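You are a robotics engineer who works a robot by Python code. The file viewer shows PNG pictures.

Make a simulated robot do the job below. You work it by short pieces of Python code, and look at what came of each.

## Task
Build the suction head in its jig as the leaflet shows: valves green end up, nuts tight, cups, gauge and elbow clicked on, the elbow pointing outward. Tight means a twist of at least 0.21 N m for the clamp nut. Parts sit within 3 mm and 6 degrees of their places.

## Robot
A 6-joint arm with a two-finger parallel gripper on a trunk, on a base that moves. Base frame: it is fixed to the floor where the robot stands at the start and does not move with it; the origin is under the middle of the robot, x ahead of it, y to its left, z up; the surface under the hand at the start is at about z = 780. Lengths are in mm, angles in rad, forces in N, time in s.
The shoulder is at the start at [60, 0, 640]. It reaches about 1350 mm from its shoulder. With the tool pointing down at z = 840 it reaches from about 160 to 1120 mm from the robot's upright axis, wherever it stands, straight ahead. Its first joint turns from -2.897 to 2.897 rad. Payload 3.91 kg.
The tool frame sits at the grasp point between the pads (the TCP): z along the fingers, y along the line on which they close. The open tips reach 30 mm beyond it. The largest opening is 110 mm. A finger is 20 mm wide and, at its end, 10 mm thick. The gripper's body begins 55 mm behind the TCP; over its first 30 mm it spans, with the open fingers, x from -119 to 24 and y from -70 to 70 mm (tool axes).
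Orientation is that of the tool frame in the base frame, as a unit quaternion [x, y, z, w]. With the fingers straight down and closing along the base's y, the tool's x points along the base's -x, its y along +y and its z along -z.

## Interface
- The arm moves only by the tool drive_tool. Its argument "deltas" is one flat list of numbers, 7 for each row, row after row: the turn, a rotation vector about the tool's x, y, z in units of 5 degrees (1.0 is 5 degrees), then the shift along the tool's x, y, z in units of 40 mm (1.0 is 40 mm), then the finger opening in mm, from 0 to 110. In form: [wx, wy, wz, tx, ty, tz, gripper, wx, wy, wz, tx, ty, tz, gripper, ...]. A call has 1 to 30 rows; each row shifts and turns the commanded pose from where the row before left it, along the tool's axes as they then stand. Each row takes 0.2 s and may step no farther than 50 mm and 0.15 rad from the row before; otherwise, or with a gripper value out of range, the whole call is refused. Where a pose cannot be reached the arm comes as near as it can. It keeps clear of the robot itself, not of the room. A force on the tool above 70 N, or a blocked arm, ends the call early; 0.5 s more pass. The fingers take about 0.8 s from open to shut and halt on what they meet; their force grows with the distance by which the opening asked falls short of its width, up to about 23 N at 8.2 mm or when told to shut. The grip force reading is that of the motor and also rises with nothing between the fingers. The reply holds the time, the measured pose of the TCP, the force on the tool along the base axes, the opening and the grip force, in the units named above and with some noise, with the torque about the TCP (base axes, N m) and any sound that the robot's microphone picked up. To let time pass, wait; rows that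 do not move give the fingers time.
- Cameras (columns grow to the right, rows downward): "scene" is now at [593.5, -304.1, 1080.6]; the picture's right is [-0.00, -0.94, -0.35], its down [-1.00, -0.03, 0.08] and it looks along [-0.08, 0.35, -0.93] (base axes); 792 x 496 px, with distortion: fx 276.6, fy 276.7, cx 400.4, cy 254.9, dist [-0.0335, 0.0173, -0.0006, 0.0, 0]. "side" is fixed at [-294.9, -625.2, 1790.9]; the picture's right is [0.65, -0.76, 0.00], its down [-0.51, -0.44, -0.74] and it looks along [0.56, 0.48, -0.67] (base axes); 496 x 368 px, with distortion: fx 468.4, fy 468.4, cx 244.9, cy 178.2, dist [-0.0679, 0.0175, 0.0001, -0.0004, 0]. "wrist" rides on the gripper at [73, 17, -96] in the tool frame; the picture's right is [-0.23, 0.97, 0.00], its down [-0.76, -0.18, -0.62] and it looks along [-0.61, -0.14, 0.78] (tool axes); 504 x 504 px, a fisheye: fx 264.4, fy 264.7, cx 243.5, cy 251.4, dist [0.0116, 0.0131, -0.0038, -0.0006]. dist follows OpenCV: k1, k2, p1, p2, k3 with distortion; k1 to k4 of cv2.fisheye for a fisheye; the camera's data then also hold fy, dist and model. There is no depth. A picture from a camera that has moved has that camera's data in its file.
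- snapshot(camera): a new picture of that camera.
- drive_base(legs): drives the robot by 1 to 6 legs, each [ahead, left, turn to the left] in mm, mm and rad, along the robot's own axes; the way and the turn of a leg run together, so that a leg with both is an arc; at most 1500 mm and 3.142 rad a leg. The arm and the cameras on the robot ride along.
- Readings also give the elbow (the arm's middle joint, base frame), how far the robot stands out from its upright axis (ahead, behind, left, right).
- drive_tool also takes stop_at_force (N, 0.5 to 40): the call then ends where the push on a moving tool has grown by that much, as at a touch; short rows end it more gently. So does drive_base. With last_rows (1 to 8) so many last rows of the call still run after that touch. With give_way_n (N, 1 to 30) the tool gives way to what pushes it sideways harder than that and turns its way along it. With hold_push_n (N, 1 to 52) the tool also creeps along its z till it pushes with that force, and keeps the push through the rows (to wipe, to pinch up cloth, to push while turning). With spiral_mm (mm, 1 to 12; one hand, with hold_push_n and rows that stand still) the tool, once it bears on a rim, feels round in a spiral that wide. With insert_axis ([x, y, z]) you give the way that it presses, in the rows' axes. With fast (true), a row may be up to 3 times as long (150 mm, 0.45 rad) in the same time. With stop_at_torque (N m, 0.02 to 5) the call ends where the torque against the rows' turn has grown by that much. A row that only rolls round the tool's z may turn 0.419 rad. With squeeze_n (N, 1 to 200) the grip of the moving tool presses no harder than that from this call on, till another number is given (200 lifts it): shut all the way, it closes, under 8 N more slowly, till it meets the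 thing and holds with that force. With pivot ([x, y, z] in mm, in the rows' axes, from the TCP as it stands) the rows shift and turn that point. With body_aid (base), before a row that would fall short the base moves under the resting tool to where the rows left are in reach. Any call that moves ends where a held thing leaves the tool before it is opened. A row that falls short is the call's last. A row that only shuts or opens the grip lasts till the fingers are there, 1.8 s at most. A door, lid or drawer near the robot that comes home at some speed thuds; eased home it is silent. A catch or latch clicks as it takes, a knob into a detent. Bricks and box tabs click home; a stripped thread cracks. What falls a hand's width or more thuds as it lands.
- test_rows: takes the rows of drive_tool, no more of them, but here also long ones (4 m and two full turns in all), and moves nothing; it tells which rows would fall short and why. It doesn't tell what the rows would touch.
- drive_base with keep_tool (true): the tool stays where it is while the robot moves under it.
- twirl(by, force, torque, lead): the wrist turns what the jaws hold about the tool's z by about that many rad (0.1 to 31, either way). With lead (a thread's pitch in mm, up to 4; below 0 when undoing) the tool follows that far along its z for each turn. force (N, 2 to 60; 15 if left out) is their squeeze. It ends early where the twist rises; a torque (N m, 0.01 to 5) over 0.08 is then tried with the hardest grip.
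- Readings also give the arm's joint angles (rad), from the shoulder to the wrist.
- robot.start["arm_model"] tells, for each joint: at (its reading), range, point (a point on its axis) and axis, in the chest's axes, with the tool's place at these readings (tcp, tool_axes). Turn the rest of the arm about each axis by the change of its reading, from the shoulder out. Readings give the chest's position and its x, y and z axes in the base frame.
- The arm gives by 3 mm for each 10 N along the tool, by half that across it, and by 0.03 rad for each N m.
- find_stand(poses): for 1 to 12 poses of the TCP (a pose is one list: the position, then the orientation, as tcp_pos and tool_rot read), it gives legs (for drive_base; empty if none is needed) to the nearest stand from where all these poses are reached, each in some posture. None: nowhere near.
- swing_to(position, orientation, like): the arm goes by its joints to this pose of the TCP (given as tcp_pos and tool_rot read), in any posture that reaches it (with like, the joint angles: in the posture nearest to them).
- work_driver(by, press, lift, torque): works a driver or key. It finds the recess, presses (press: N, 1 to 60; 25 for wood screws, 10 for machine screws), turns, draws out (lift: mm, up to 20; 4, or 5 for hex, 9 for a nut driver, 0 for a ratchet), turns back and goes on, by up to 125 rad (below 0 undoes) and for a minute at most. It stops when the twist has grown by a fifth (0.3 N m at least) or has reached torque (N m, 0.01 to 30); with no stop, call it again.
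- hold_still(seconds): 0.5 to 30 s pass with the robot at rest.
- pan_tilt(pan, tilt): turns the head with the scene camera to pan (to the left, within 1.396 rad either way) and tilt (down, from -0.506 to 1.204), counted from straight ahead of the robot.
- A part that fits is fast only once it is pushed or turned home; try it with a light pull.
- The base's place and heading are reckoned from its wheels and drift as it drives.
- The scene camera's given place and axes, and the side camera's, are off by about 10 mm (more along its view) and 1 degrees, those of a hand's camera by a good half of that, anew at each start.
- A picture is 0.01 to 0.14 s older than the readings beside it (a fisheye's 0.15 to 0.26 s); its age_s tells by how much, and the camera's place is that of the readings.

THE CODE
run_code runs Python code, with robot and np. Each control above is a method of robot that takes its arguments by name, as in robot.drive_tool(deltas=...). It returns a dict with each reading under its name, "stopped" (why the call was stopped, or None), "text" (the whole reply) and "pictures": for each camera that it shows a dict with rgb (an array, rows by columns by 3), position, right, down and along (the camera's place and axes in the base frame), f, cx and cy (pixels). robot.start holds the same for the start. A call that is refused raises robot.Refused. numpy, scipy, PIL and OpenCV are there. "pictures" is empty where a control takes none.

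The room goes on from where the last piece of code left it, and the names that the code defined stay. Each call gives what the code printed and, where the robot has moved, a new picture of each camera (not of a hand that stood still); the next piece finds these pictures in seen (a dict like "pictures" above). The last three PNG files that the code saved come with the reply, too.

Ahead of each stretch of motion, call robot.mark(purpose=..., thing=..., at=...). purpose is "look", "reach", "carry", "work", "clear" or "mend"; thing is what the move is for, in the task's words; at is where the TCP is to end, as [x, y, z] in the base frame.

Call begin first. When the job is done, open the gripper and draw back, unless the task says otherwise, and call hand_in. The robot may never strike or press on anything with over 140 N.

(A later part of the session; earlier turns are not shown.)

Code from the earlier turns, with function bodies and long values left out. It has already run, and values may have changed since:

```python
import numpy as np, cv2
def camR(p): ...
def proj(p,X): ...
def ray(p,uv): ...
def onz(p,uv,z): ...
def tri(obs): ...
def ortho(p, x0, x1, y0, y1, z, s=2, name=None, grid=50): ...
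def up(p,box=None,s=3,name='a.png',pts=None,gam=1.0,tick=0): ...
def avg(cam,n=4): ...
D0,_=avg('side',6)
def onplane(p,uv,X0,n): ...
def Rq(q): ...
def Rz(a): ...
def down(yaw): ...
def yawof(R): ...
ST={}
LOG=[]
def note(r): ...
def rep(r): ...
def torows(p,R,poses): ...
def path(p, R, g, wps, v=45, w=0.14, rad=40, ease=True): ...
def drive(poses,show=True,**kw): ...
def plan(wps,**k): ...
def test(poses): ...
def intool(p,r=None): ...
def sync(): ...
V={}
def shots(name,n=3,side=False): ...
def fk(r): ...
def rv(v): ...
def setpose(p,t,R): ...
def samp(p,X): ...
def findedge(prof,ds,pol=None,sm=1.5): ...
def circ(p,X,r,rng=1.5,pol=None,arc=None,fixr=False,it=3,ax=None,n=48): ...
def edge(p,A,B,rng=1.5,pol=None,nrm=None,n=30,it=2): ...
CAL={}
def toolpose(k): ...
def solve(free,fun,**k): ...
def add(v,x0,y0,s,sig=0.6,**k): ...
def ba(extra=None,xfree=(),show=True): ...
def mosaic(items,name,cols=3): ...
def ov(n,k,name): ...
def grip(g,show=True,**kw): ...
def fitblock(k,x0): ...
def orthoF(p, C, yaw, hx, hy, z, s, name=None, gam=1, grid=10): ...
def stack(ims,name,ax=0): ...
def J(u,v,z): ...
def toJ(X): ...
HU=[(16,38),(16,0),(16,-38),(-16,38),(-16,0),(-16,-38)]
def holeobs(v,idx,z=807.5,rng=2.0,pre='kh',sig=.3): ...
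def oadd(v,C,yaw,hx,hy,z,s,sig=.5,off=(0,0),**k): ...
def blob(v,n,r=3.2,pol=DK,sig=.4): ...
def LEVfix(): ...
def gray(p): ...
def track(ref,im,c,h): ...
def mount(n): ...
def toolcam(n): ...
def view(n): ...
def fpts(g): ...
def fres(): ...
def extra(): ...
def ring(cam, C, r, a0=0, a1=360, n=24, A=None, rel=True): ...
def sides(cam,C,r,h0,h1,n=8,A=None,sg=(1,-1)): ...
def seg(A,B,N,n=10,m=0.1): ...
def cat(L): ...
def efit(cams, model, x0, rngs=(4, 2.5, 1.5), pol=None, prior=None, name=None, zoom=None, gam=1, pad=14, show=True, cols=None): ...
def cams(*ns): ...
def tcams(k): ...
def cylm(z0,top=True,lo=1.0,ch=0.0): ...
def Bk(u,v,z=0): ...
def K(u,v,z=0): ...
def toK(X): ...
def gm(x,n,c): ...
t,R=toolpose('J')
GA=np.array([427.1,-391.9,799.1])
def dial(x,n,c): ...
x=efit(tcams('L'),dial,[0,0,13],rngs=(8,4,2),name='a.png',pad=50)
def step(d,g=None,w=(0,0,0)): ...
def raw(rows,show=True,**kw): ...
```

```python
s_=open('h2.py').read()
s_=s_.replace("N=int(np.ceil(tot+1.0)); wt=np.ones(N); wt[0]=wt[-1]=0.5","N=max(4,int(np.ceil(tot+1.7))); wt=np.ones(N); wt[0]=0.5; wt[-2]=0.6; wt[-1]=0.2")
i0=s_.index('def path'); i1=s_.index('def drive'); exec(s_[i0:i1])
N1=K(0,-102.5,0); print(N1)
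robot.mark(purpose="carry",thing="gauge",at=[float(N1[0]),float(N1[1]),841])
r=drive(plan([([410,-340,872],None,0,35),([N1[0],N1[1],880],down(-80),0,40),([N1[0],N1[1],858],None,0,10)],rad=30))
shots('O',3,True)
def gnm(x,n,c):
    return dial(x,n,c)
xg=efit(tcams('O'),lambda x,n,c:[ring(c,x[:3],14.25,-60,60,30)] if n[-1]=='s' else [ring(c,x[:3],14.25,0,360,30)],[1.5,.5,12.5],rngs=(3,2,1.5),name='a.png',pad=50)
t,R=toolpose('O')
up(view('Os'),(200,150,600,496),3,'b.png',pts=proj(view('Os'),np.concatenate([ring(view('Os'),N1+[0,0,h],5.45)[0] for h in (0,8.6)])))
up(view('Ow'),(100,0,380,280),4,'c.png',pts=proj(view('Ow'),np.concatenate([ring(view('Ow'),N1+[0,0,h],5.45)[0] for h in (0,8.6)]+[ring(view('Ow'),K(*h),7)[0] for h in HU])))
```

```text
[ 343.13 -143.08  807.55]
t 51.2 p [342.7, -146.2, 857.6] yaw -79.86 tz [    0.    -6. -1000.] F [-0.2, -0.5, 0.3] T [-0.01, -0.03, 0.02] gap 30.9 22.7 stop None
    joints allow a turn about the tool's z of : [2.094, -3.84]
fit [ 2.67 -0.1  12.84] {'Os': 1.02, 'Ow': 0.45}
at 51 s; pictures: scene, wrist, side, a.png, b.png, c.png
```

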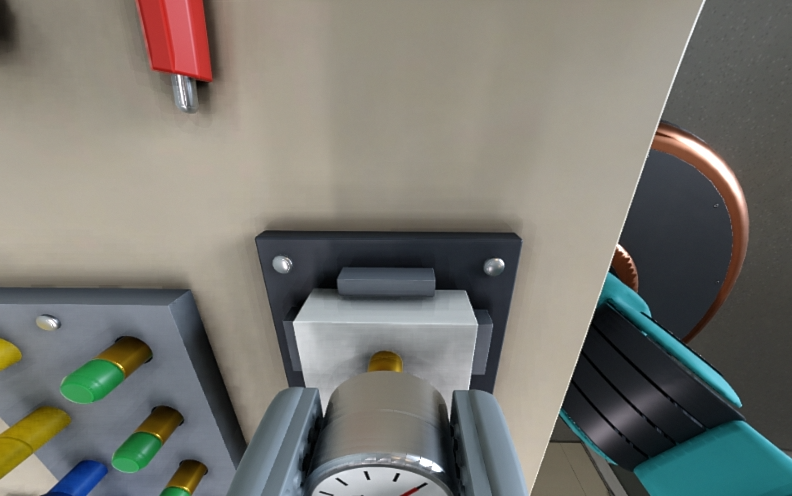

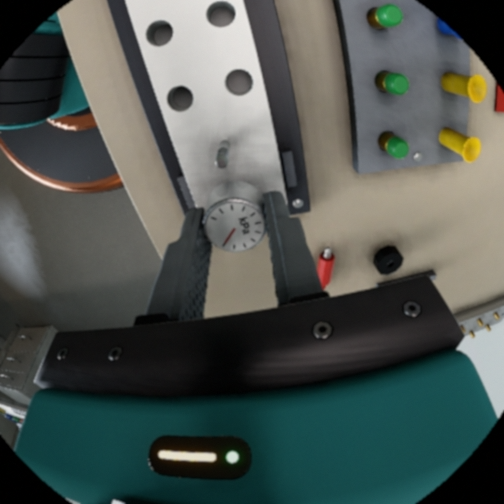

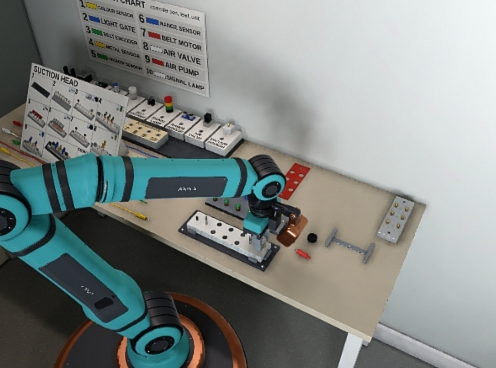

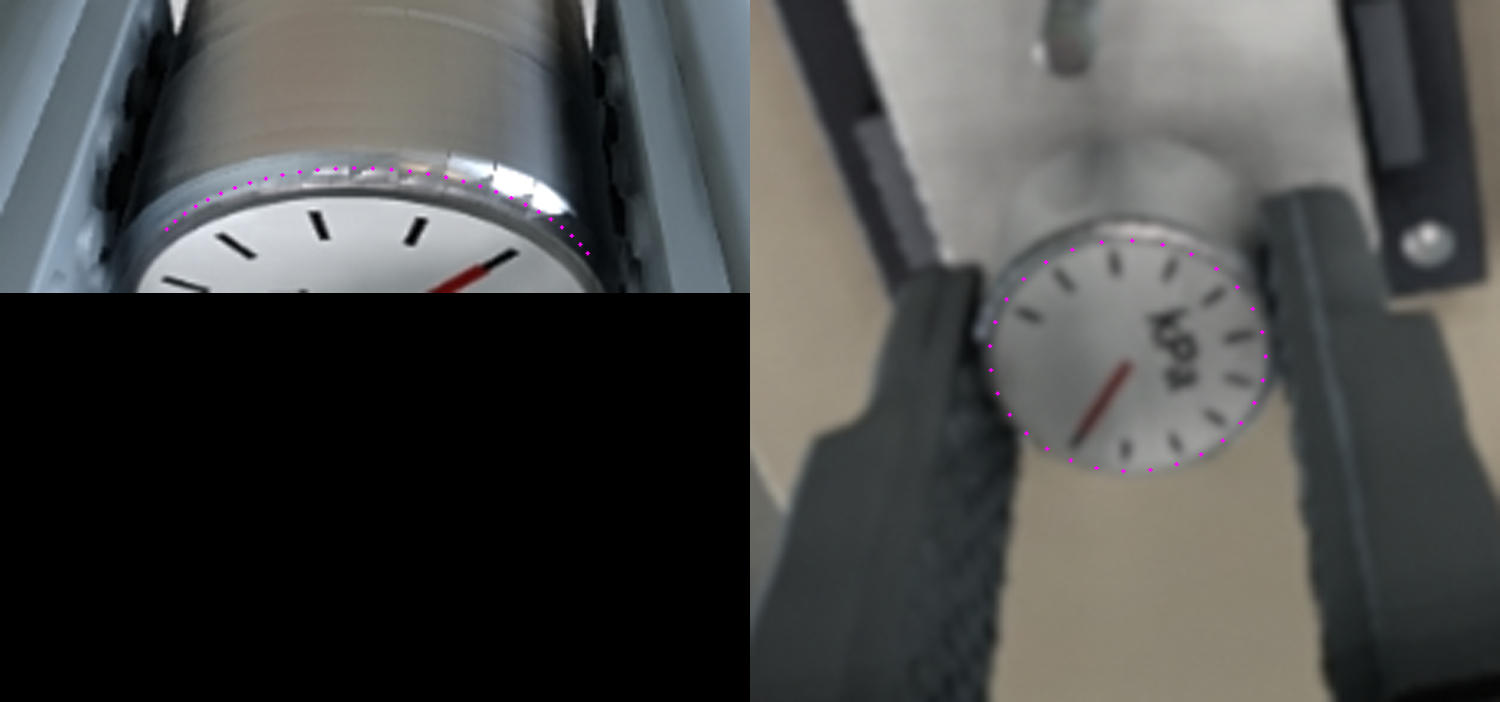

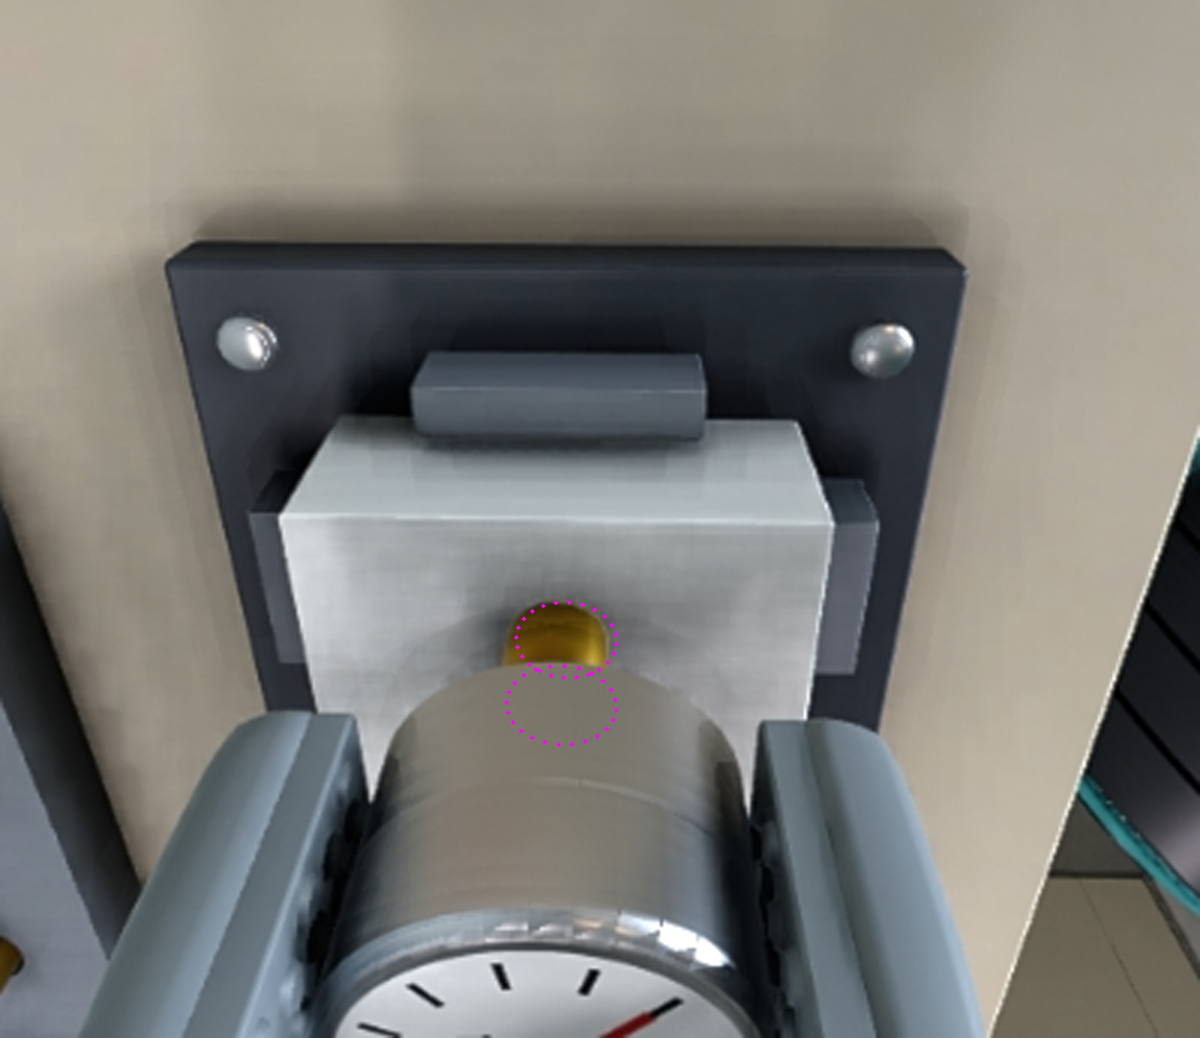

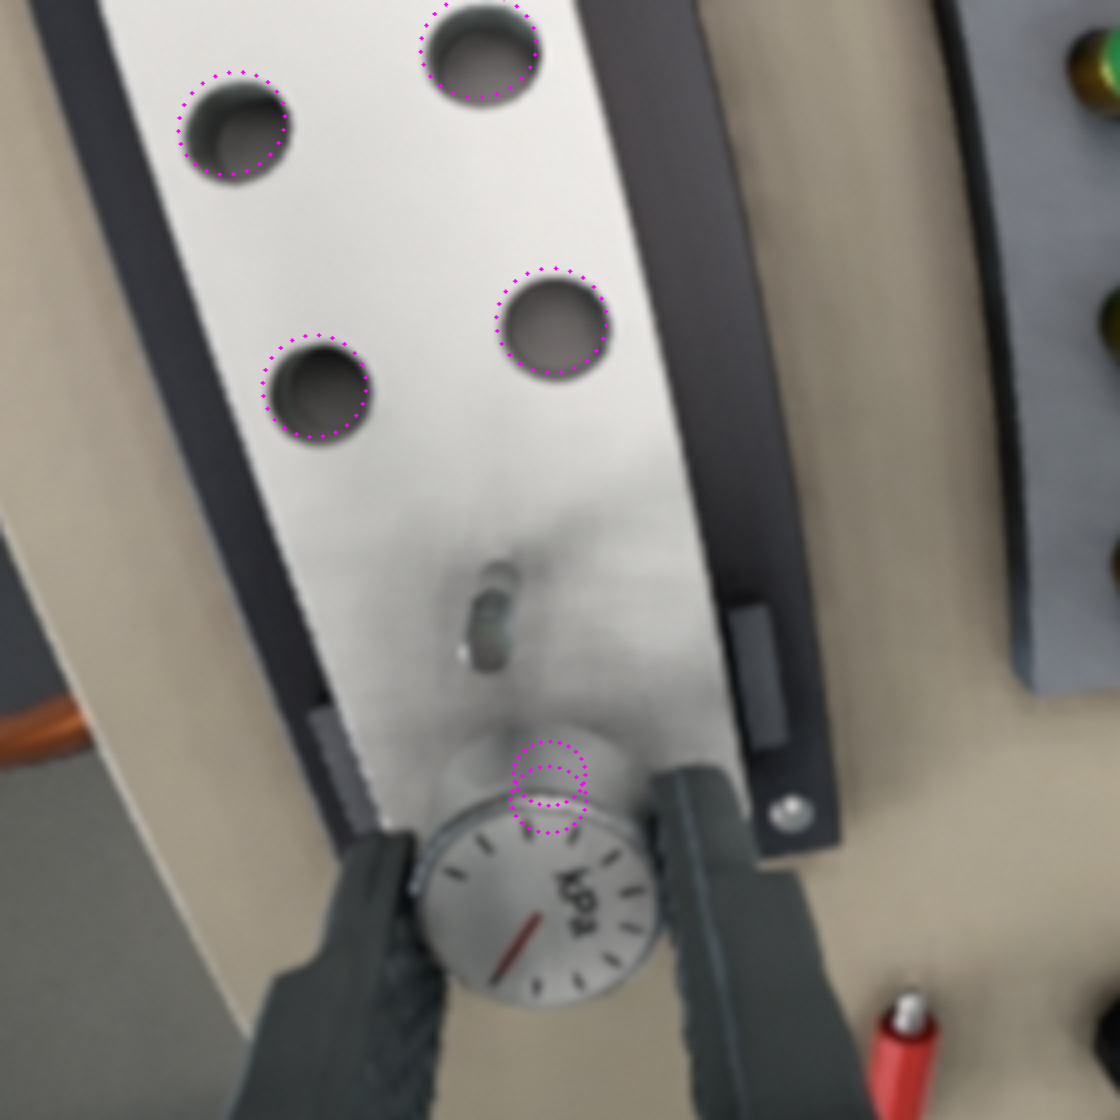

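```python
s_=open('h4.py').read()
s_=s_.replace("show=True,cols=None):","show=True,cols=None,camf=None):")
s_=s_.replace("            P,T,N=cat(model(x,n,c)); uv","            c=c if camf is None else camf(x,n)\n            P,T,N=cat(model(x,n,c)); uv")
s_=s_.replace("o=[D[n][2]*((proj(c,cat(model(x,n,c))[0])-D[n][0])*D[n][1]).sum(1) for n,c in cams.items()]","o=[D[n][2]*((proj(c,cat(model(x,n,c))[0])-D[n][0])*D[n][1]).sum(1) for n,c in (cams if camf is None else {m:camf(x,m) for m in cams}).items()]")
s_=s_.replace("    res={n:","    if camf is not None: cams={m:camf(x,m) for m in cams}\n    res={n:")
open('h4.py','w').write(s_); exec(s_)
EX=np.eye(3)
def fingm(g,xl=6):
    hw,zt,go,x0,y0=CAL['fing']; L=[]
    for sy in (1,-1):
        yi=sy*(g+go)/2
        L.append(seg([-hw,yi+sy*.9,zt],[-hw,yi+sy*3.2,zt],[0,0,1],6,0))
        L.append(seg([-hw+1.5,yi,zt],[-hw+1.5+xl,yi,zt],[0,-sy,0],8,0))
    return L
def fithead(k,name=None,xl=6,rngs=(5,2.5,1.5)):
    n=k+'s'; g=V[n]['gap']
    def camf(x,n): CAL['P'+k]=x[:2]/1000; return toolcam(n)
    x=efit({n:V[n]},lambda x,n,c:fingm(g+x[2],xl),[0,0,0],rngs=rngs,prior=[6,6,.4],camf=camf,name=name,show=False); CAL['P'+k]=x[:2]/1000
    return x
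def Kd(d): return Rz(10)@np.array(d,float)
def kseg(a,b,N,n=10,m=0.0): return seg(K(*a),K(*b),Kd(N),n,m)
def reg(k,feat,name=None,rngs=(5,2.5,1.5),use='sw',gam=1):
    P0_=CAL.get('P'+k,np.zeros(2)).copy()
    def camf(x,n):
        CAL['T'+k]=np.concatenate([x[:3],x[3:6]/1000]); CAL['P'+k]=P0_+x[6:8]/1000; return view(n)
    x=efit({k+c:V[k+c] for c in use},lambda x,n,c:feat(n[-1],c),np.zeros(8),rngs=rngs,prior=[1,1,1,1.5,1.5,1.5,.7,.7],camf=camf,name=name,gam=gam); camf(x,k+'s')
    return toolpose(k)
def hole(c,i,z=0,r=7): return ring(c,K(*HU[i],z),r+(.2 if c['model']!='fisheye' else -.1),n=16)
for k in 'BHILO': print(k,CAL.get('P'+k,np.zeros(2))*1000,fithead(k))
def feat(cn,c):
    if cn=='s': return [kseg((-26,-118,0),(26,-118,0),(0,-1,0),14),kseg((28,-116,0),(28,-92,0),(1,0,0),10),kseg((-28,-116,0),(-28,-92,0),(-1,0,0),10),ring(c,N1,5.45,-70,70,10)]
    return [hole(c,i) for i in (1,2,4,5)]+[kseg((28,-80,0),(28,0,0),(1,0,0),14),kseg((-28,-80,0),(-28,0,0),(-1,0,0),14)]
t,R=reg('O',feat,'a.png')
def gm2(x,n,c):
    A=rv([x[3],x[4],0]); C=x[:3]
    if n[-1]=='s': return [ring(c,C+A[:,2]*20.1,15.9,-60,60,16,A),ring(c,C,14.25,-60,60,16,A)]
    return [ring(c,C,14.25,0,360,30,A)]
xg=efit(tcams('O'),gm2,[3.2,0,12,0,0],rngs=(3,2,1.5),name='b.png',pad=20,prior=[3,3,3,.02,.02])
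Gb=t+R@(xg[:3]+rv([xg[3],xg[4],0])[:,2]*20.1); print('gauge bottom',toK(Gb),'nipple',toK(N1))
```

```text
B [ 1.24 -1.54] [ 1.28 -0.38 -0.11]
H [-3.99 -2.44] [-3.01 -3.34 -0.11]
I [0. 0.] [ 1.53 -1.1  -0.11]
L [0. 0.] [ 0.32 -2.3   0.17]
O [0. 0.] [ 2.28 -0.88 -0.25]
fit [-0.7   1.27 -0.19 -0.48  0.62  0.5  -0.02 -1.41] {'Os': 0.46, 'Ow': 0.2}
fit [ 2.99  0.11 12.09  0.01 -0.02] {'Os': 0.45, 'Ow': 0.64}
gauge bottom [  -1.48 -101.62   17.67] nipple [  -0.  -102.5    0. ]
at 51 s; pictures: a.png, b.png
```

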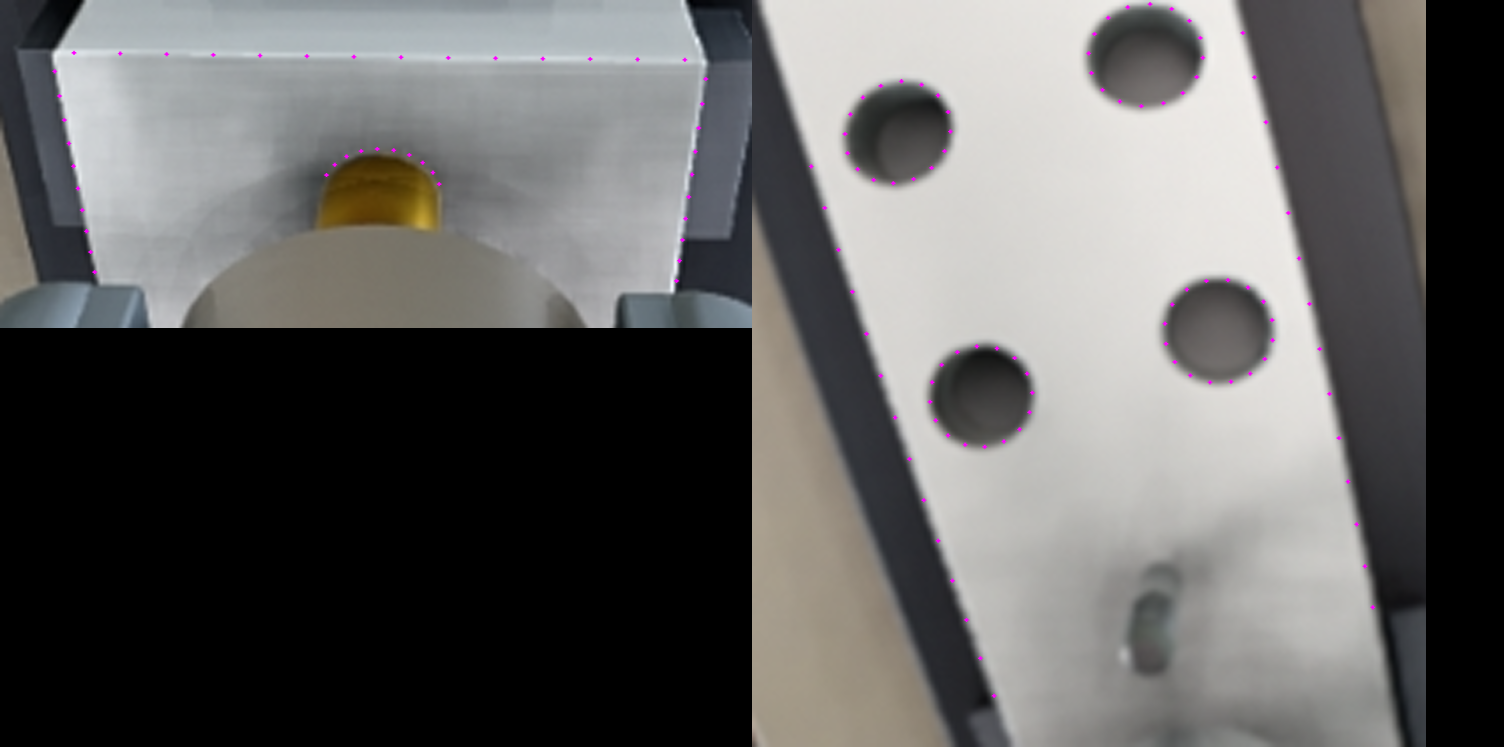

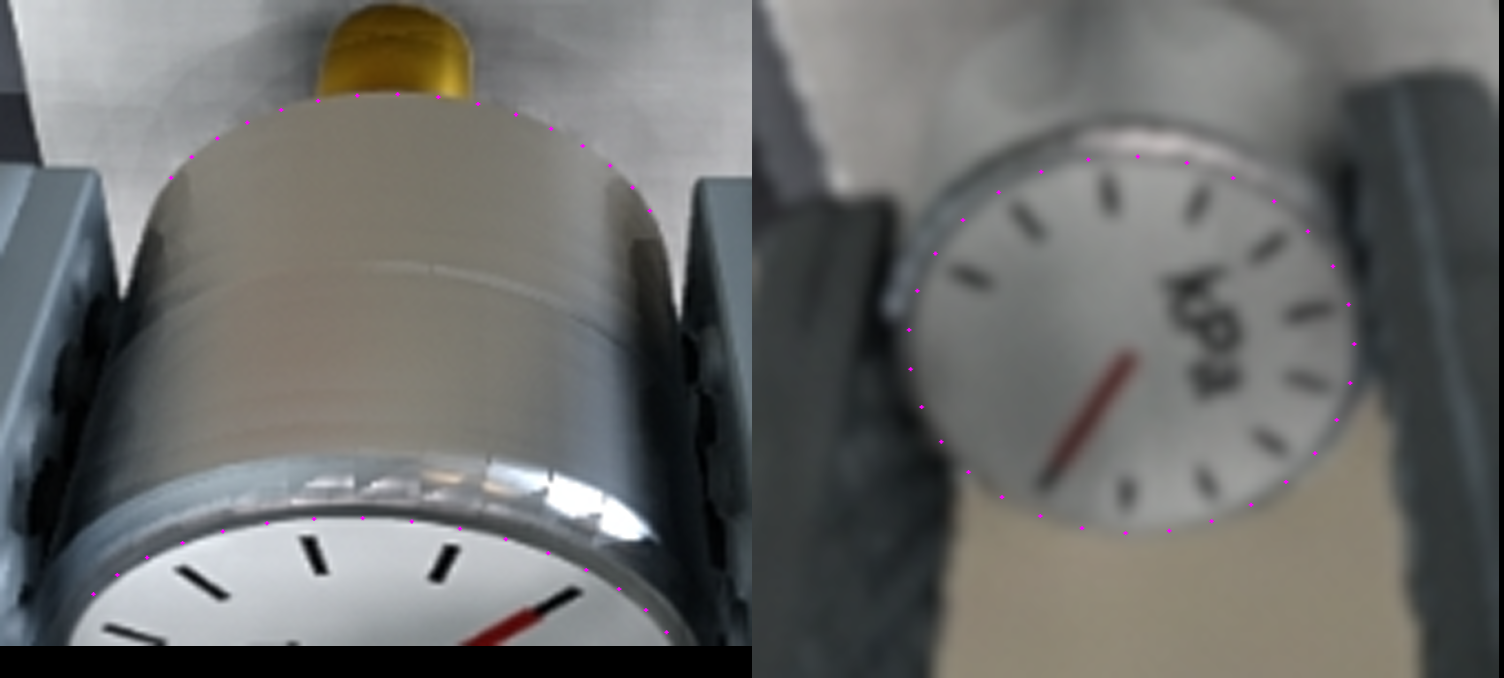

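```python
def shift(dK,n=2,g=None,rot=None,**kw):
    # move by dK (jig axes) in n equal rows
    d=ST['R'].T@Kd(dK); w=np.zeros(3) if rot is None else ST['R'].T@np.array(rot,float)
    return raw([step(d/n,g,w/n) for i in range(n)],**kw)
gb=xg[:3]+rv([xg[3],xg[4],0])[:,2]*20.1
r=shift([1.4,-1.2,-6],3)
shots('P',3); fithead('P')
def feat(cn,c):
    if cn=='s': return [kseg((-26,-118,0),(26,-118,0),(0,-1,0),14),kseg((28,-116,0),(28,-100,0),(1,0,0),10),kseg((-28,-116,0),(-28,-100,0),(-1,0,0),10)]
    return [hole(c,i) for i in (1,2,4,5)]+[kseg((28,-80,0),(28,0,0),(1,0,0),14),kseg((-28,-80,0),(-28,0,0),(-1,0,0),14)]
t,R=reg('P',feat,'a.png'); print(toK(t+R@gb), ST['cp'])
```

```text
t 52.2 p [344.2, -145.1, 851.5] yaw -79.70 tz [    1.    -6. -1000.] F [0.0, 0.3, 0.8] T [0.01, 0.01, 0.0] gap 30.9 23.1 stop None
    joints allow a turn about the tool's z of : [2.094, -3.84]
fit [-0.75 -0.46  0.28 -0.38  0.26  0.99 -0.69 -0.55] {'Ps': 0.16, 'Pw': 0.23}
[  -0.17 -102.5    12.04] [ 344.71 -143.99  851.99]
at 52 s; pictures: scene, wrist, side, a.png
```

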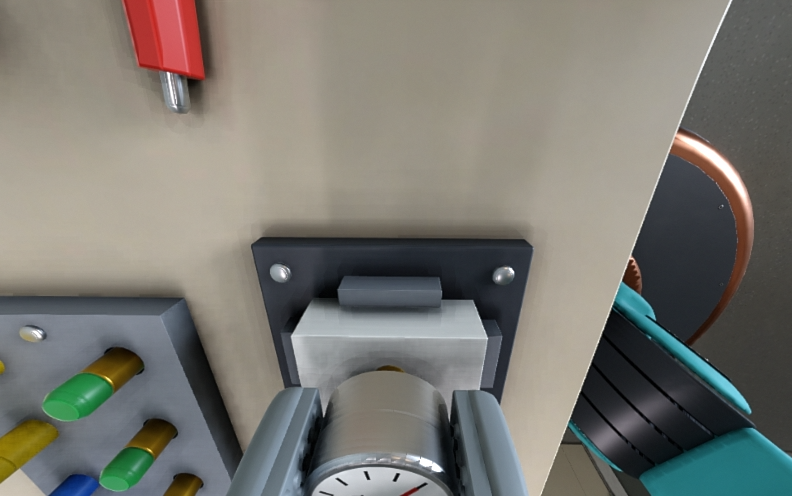

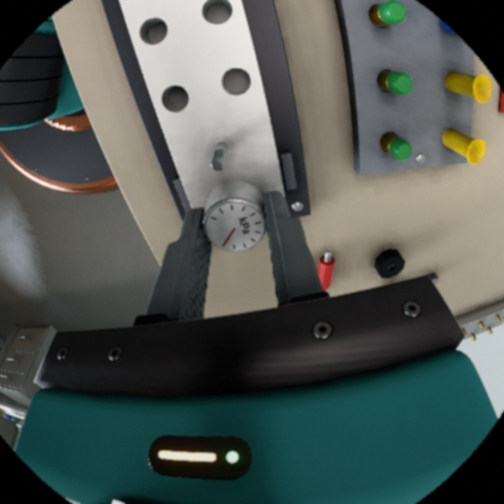

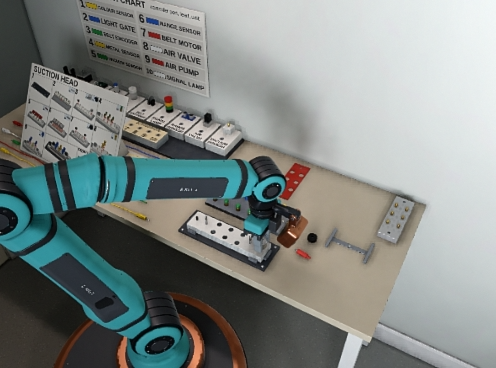

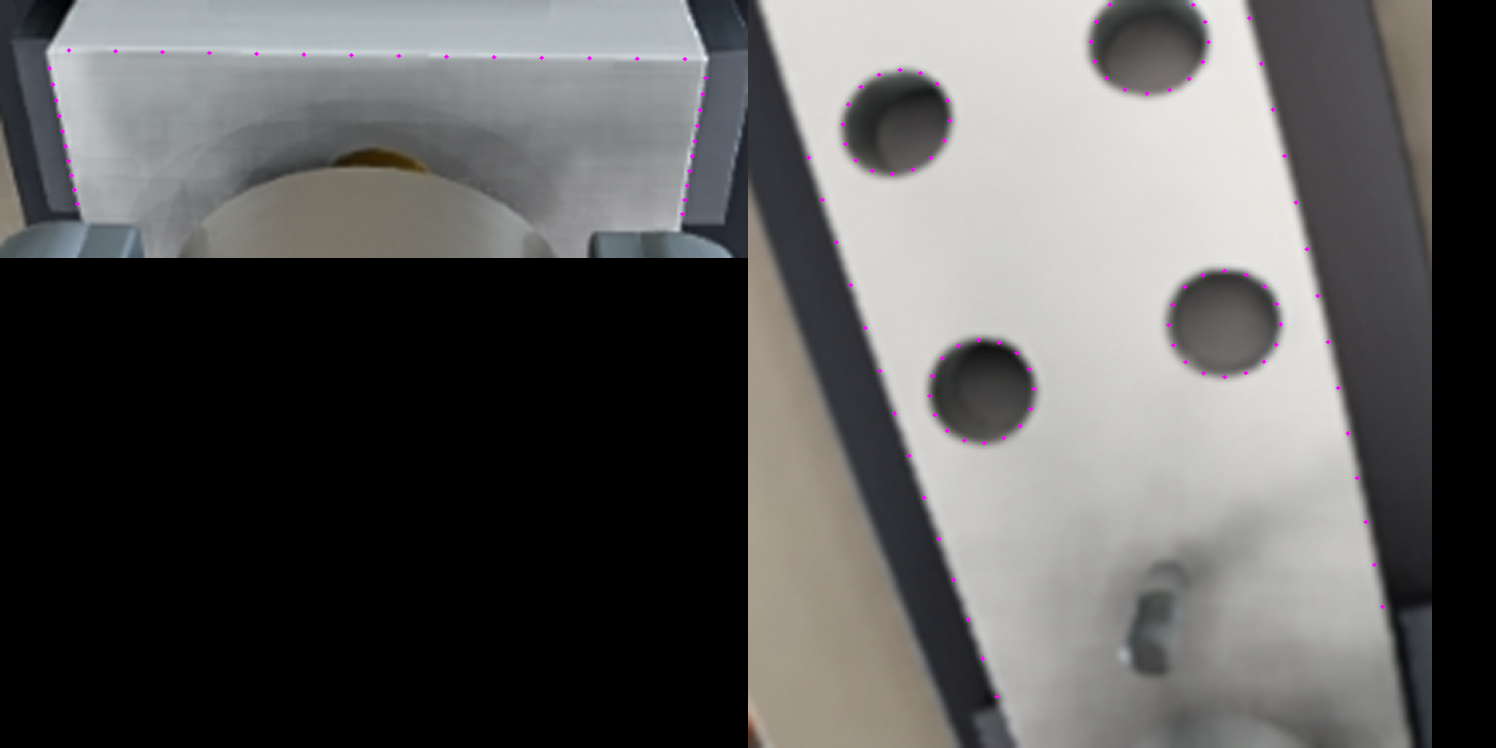

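```python
robot.mark(purpose="work",thing="gauge",at=[344,-145,839.5])
r=shift([0,0,-15],7,stop_at_force=14); print(r['text'])
```

```text
t 53.9 p [345.3, -145.3, 839.5] yaw -79.70 tz [    3.    -5. -1000.] F [1.9, -2.3, 7.8] T [0.08, -0.01, -0.01] gap 30.9 22.9 stop None
    joints allow a turn about the tool's z of : [2.094, -3.84]
    heard : snap
time_s: 53.9
tcp_pos: [345.3, -145.3, 839.5]
tool_rot: [0.641, 0.768, -0.001, 0.003]
force: [1.9, -2.3, 7.8]
torque: [0.08, -0.01, -0.01]
finger_gap: 30.9
finger_force: 22.9
joint angles: [0.473, -0.438, 0.0, 2.37, -0.002, 1.204, 0.92]
elbow: [-126.9, 95.4, 1196.4]
joints allow a turn about the tool's z of: [2.094, -3.84]
robot x, y, heading: [3.4, 0.6, -0.0]
stands out: [410.0, 305.0, 305.0, 305.0]
chest position: [60.3, -0.1, 640.1]
chest axes: [[1.0, -0.0001, -0.0007], [0.0001, 1.0, 0.0001], [0.0007, -0.0001, 1.0]]
head pan, tilt: [0.0, 0.419]
heard: snap
at 54 s; pictures: scene, wrist, side
```

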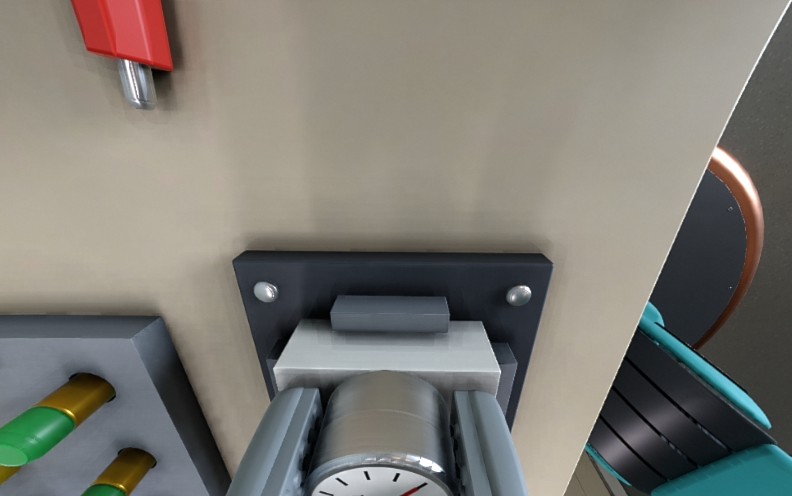

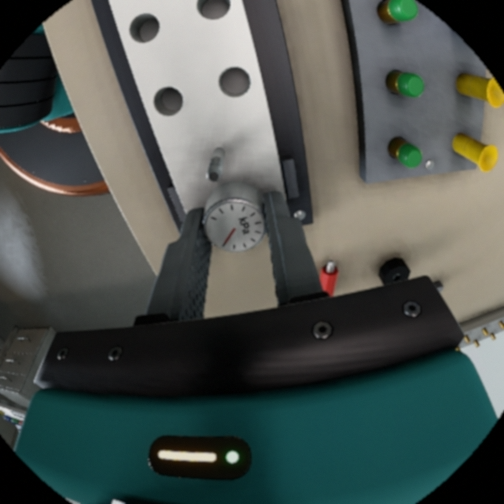

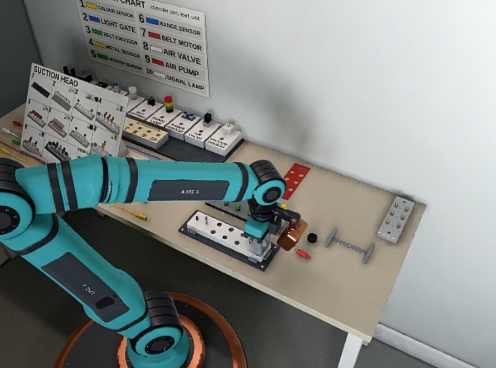

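```python
shots('Q',2)
r=raw([step([0,0,-3.8]),step([0,0,0]),step([0,0,0]),step([0,0,0])])
shots('R',2)
mosaic([((V[n],(230,240,560,440),2.3),{}) for n in ('Qs','Rs')],'a.png',2)
a,b=gray(V['Qs']),gray(V['Rs'])
print('block corner',track(a,b,(278,370),9),track(a,b,(497,372),9),'jig screw',track(a,b,(265,292),16),track(a,b,(518,295),16))
```

```text
t 54.7 p [344.2, -144.5, 840.4] yaw -79.86 tz [    0.    -6. -1000.] F [0.8, 0.4, -0.9] T [-0.03, -0.01, -0.04] gap 30.9 23.1 stop None
    mean force : [0.08, 0.16, -0.66]
    joints allow a turn about the tool's z of : [2.094, -3.84]
block corner [-0.03  0.04  1.  ] [-0.05 -0.22  0.99] jig screw [-0.22 -0.94  1.  ] [-1.97 -1.17  1.  ]
at 55 s; pictures: scene, wrist, side, a.png
```

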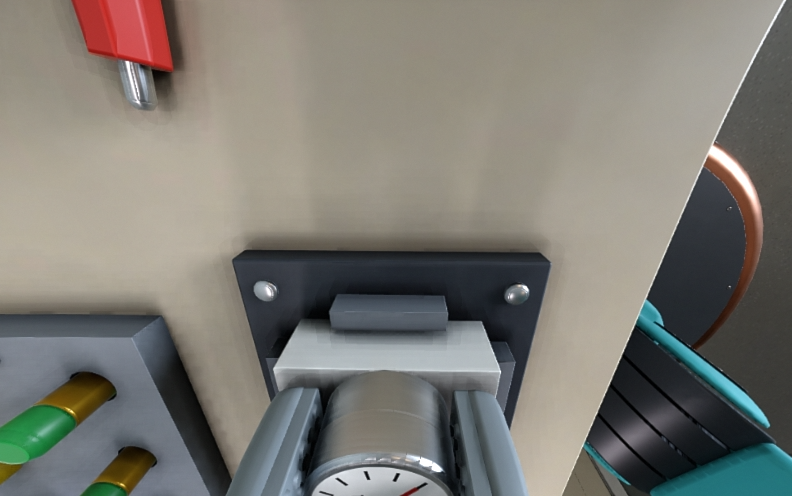

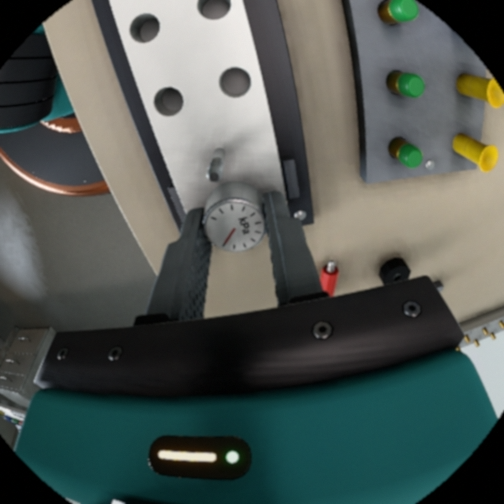

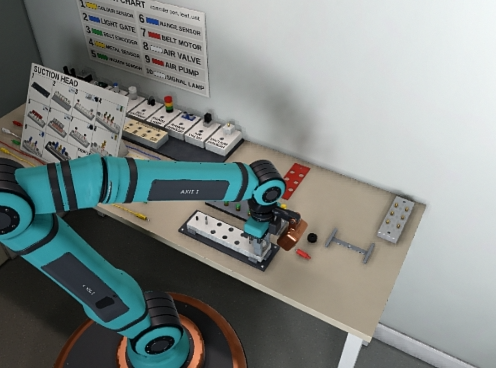

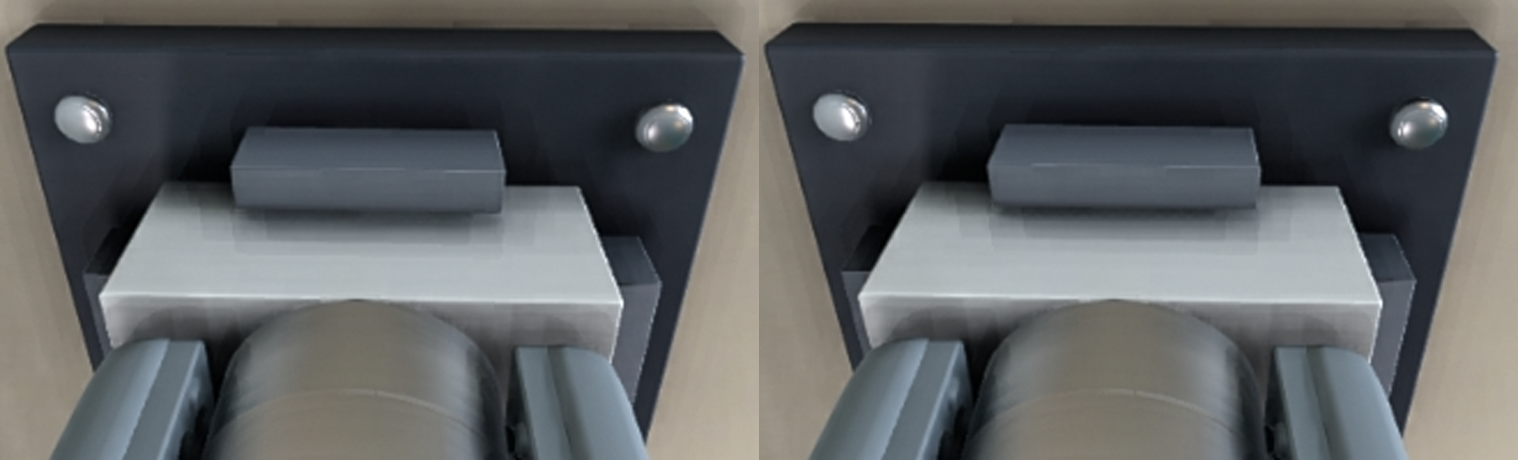

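```python
X,e=tri([(view('As'),(203,260.5)),(view('0s'),(149,328.3)),(view('Aw'),(390.3,64))]); print(X,e)
its=[]
for n in ('As','0s','Aw'):
    u=proj(view(n),X+[4,12,-4]); its.append(((V[n],(u[0]-24,u[1]-24,u[0]+24,u[1]+24),10.5),dict(gam=.5,tick=10)))
mosaic(its,'a.png')
stack([orthoF(view(v),X+[4,12,0],0,35,35,800,7,gam=.5) for v in ('As','0s','Aw')],'b.png',1)
```

```text
[417.35 302.15 792.08] [array([0.1, 0.5]), array([0.6, 0.3]), array([0.7, 0.7])]
at 55 s; pictures: a.png, b.png
```

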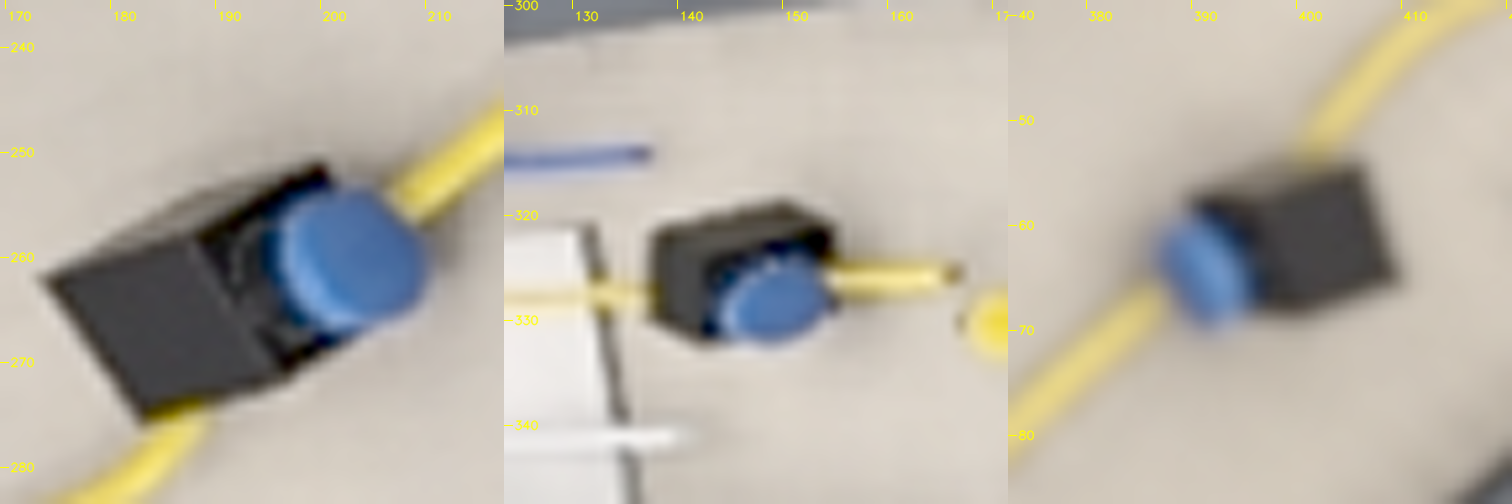

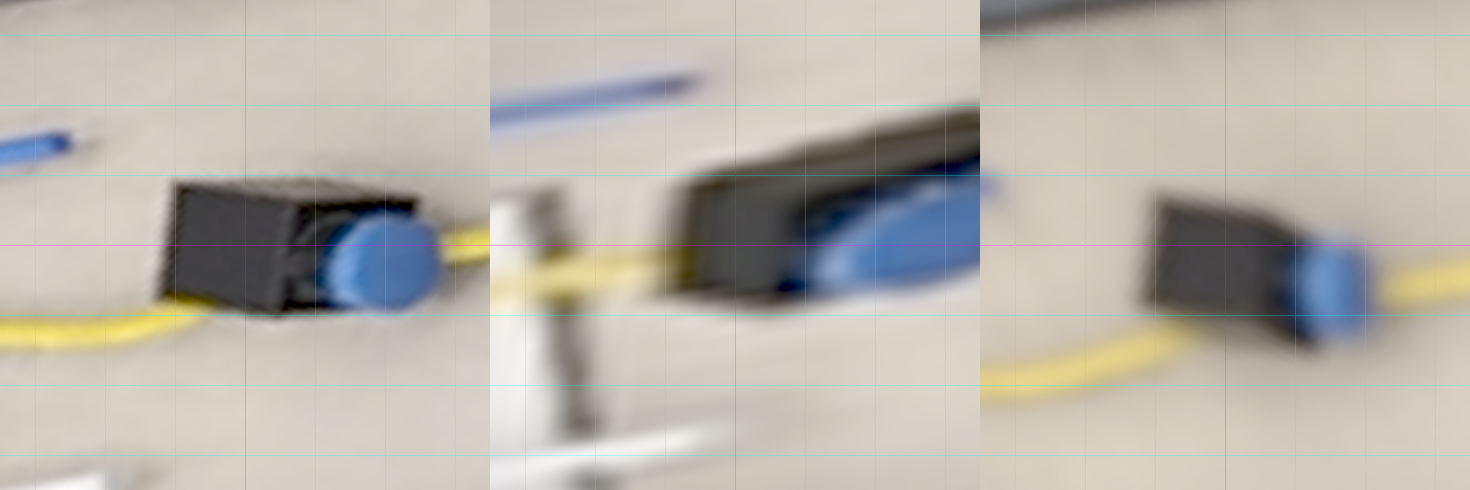

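```python
SD={}
def sadd(x0,y0,s,**k):
    for n,(a,b) in k.items(): SD[n]=np.array([x0+(a+.5)/s-.5,y0+(b+.5)/s-.5])
sadd(170,150,6,ps=(242,120),js0=(164,375),js1=(74,476),js2=(632,582),js3=(553,699),rs1=(679,426),hs=(1076,577),ph0=(1406,311),ph1=(1312,496),bh0=(956,250),bh1=(1026,278),bh2=(1098,305),bh3=(930,290),bh4=(1001,317),bh5=(1073,346),gc0=(750,77),gc2=(842,108),gc1=(606,261),gc3=(707,299),bc0=(823,182),bc2=(1259,350))
CAL['D']=np.zeros(6)
o=solve(['D'],lambda:np.concatenate([((proj(view('d'),[CAL['X'+n] for n in SD])-list(SD.values()))/.3).ravel(),CAL['D']/([10]*3+[.02]*3)])); print(CAL['D'],np.abs(o.fun).mean()*.3)
TR,e=tri([(view('2s'),(728.5,37.5)),(view('d'),(128.6,97))]); print(TR,e)
TL,e=tri([(view('2s'),(147,45.5)),(view('d'),(31.7,62.3))]); print(TL,e)
BRc,e=tri([(view('2s'),(673.5,439)),(view('0s'),(146.5,416)),(view('As'),(272,388))]); print(BRc,e)
SB,e=tri([(view('0s'),(109,327.7)),(view('As'),(122,325.5))]); print(SB,e)
nrm=Rz(10)@[0,1,0]
print(onplane(view('0s'),[0,376.5],SB,nrm), onplane(view('As'),[[0,460],[60,390]],SB,nrm))
def box(x0,x1,y0,y1,z0,z1):
    P=[]
    for t in np.linspace(0,1,9):
        for a in (0,1):
            for b in (0,1):
                P+=[[x0+t*(x1-x0),(y0,y1)[a],(z0,z1)[b]],[(x0,x1)[a],y0+t*(y1-y0),(z0,z1)[b]],[(x0,x1)[a],(y0,y1)[b],z0+t*(z1-z0)]]
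    return np.array(P)
V['0d']=D0
its=[]
for n,k in (('0d','0'),('Bd','B'),('Id','I')):
    t,R=toolpose(k); p=view(n); uv=proj(p,t+box(-28,28,-70,70,-110,-72)@R.T); c=proj(p,t+R@[0,0,-110])
    its.append(((p,(c[0]-45,c[1]-55,c[0]+45,c[1]+55),5.5),dict(pts=uv)))
mosaic(its,'a.png')
```

```text
[13.51 -1.51 -6.08 -0.   -0.    0.01] 0.12707572676912354
[ 376.52  379.47 1045.73] [array([-0.1, -1. ]), array([0.1, 0.2])]
[ 306.91  793.94 1045.96] [array([-2. , -1.1]), array([0.3, 0.1])]
[229.05 353.22 785.32] [array([0. , 0.8]), array([-1.2,  0.4]), array([ 0.7, -1.1])]
[391.87 470.54 781.71] [array([0.4, 0.3]), array([-1. , -0.1])]
[356.45 464.29 908.35] [[353.87 463.84 911.61]
 [372.12 467.05 860.63]]
at 55 s; pictures: a.png
```

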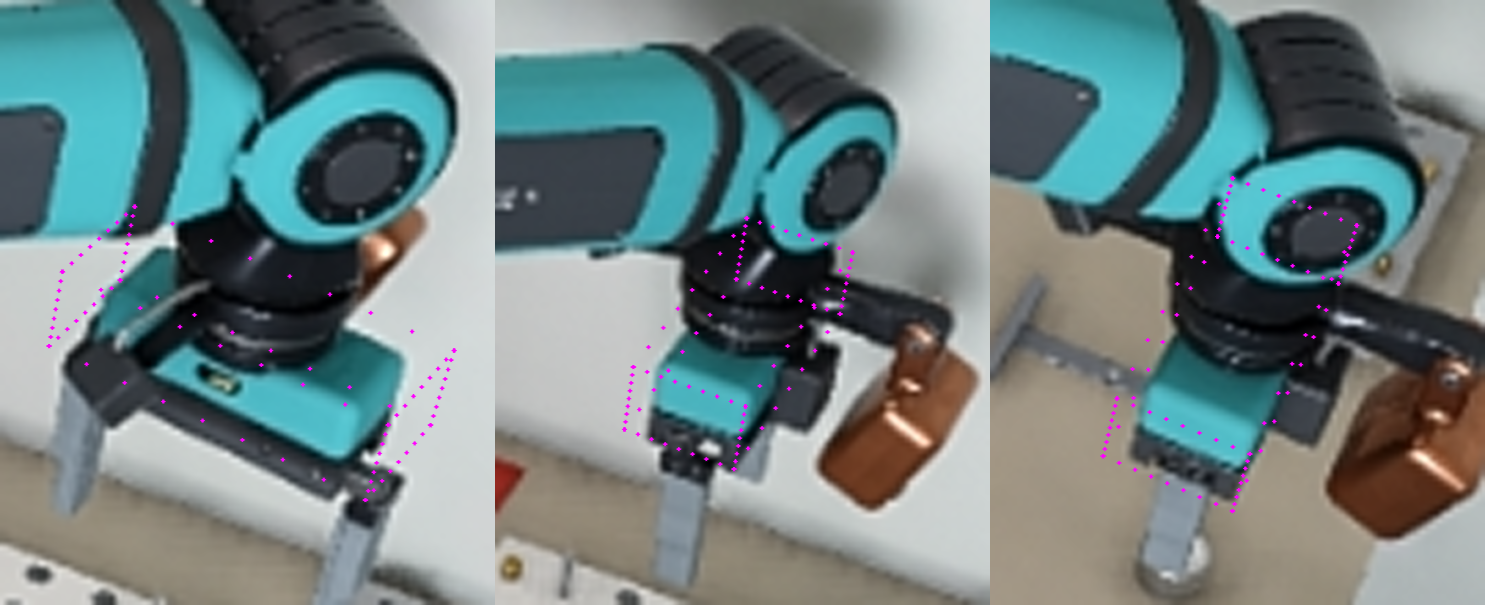

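```python
its=[]
for n,k in (('0d','0'),('Ad','A'),('Bd','B'),('Id','I'),('Hd','H'),('Od','O')):
    t,R=toolpose(k); p=view(n); wc=t+R@[0,0,-205]; rd=np.array([t[0]-60,t[1],0]); rd/=np.linalg.norm(rd); ax=np.cross([0,0,1],rd)
    th=np.linspace(0,2*np.pi,24,endpoint=False)[:,None]
    P=np.concatenate([wc+sg*45*ax+40*(np.cos(th)*rd+np.sin(th)*[0,0,1]) for sg in (1,-1)]+[[wc+sg*45*ax for sg in (1,-1)]])
    c=proj(p,wc); its.append(((p,(c[0]-50,c[1]-40,c[0]+40,c[1]+40),5.5),dict(pts=proj(p,P))))
mosaic(its,'a.png')
```

```text
at 55 s; pictures: a.png
```

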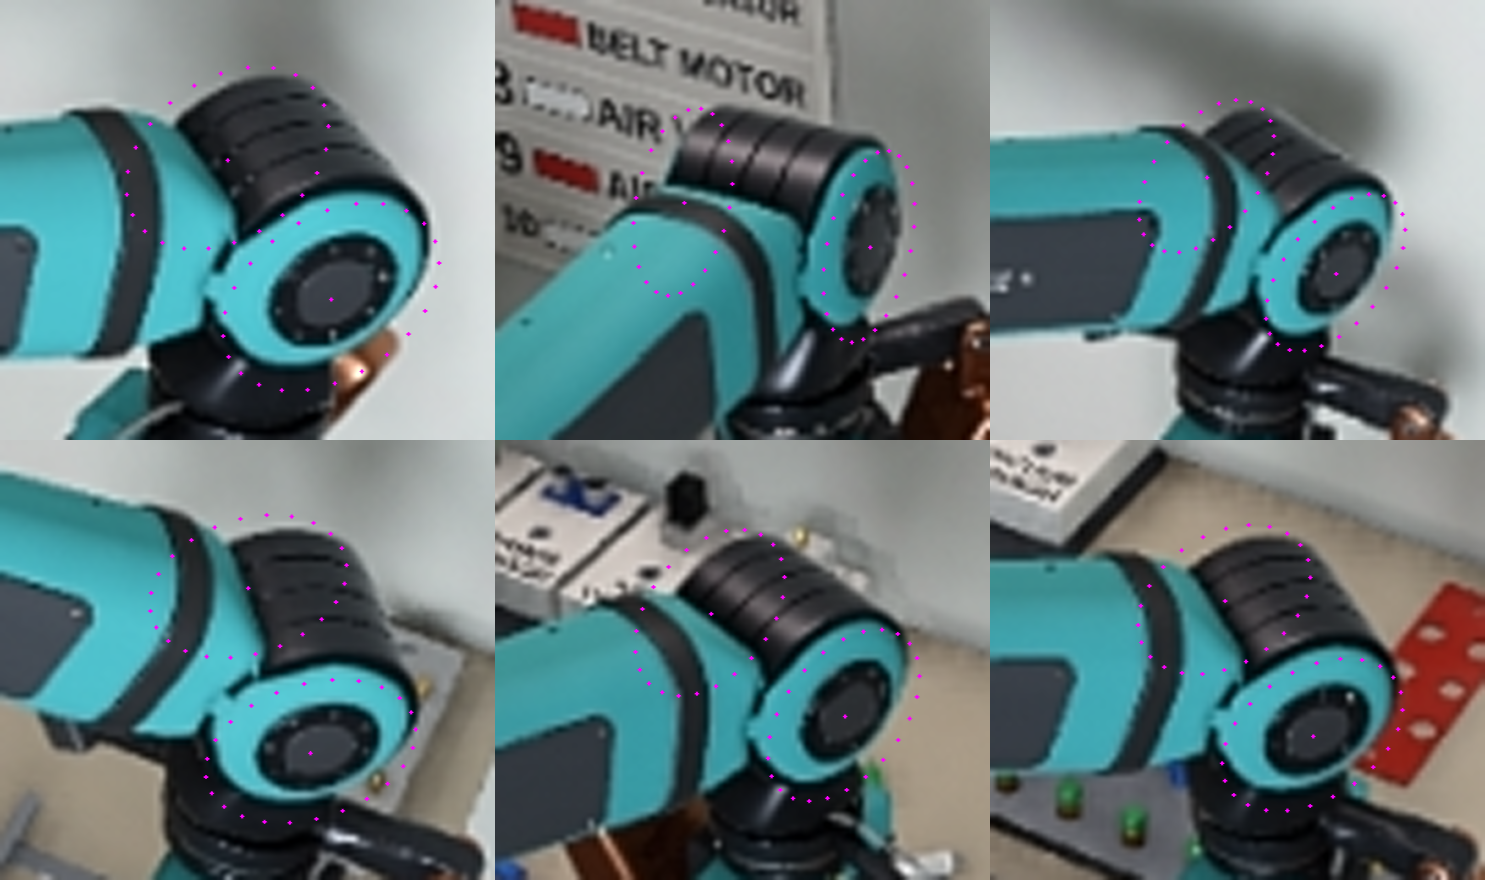

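```python
robot.mark(purpose="clear",thing="gauge",at=[344,-145,885])
r=raw([step([0,0,0.8]),step([0,0,0],42)],show=False)
EL=np.array([420.8,316.3,800.])
robot.mark(purpose="reach",thing="elbow",at=[420.8,316.3,813])
p=ST['cp']
ps=plan([([p[0],p[1],890],None,42,25),([EL[0]-5,EL[1]-50,885],down(-98),36),([EL[0],EL[1],862],None,34,25),([EL[0],EL[1],845],None,34,15)],rad=25)
test(ps); r=drive(ps)
shots('S',3,True); print(fithead('S'))
def boxm(x,c,hx,hy,z0,z1,top=True):
    A=Rz(x[3]); C=np.array([x[0],x[1],0]); q=lambda a,b,z:C+A@[a,b,0]+[0,0,z]
    return [seg(q(-hx,hy,z1),q(hx,hy,z1),A[:,1]),seg(q(-hx,-hy,z1),q(hx,-hy,z1),-A[:,1]),seg(q(-hx,-hy,z1),q(-hx,hy,z1),-A[:,0]),seg(q(hx,-hy,z1),q(hx,hy,z1),A[:,0])]
x=efit(cams('Ss','Sw'),lambda x,n,c:boxm(x,c,x[4],x[5],780,x[2]),[EL[0],EL[1],800,-98,8,8],rngs=(7,4,2,1.5),name='a.png',gam=.5,pad=30)
```

```text
17 every row is in reach
t 59.5 p [419.5, 315.7, 844.0] yaw -97.70 tz [    7.    -8. -1000.] F [0.7, -0.1, 0.0] T [0.0, -0.02, 0.0] gap 35.0 0.1 stop None
    joints allow a turn about the tool's z of : [0.524, -5.411]
[ 2.46 -1.69 -0.32]
fit [420.97 317.74 798.96 -98.87   8.87   8.95] {'Ss': 0.12, 'Sw': 0.47}
at 59 s; pictures: scene, wrist, side, a.png
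```

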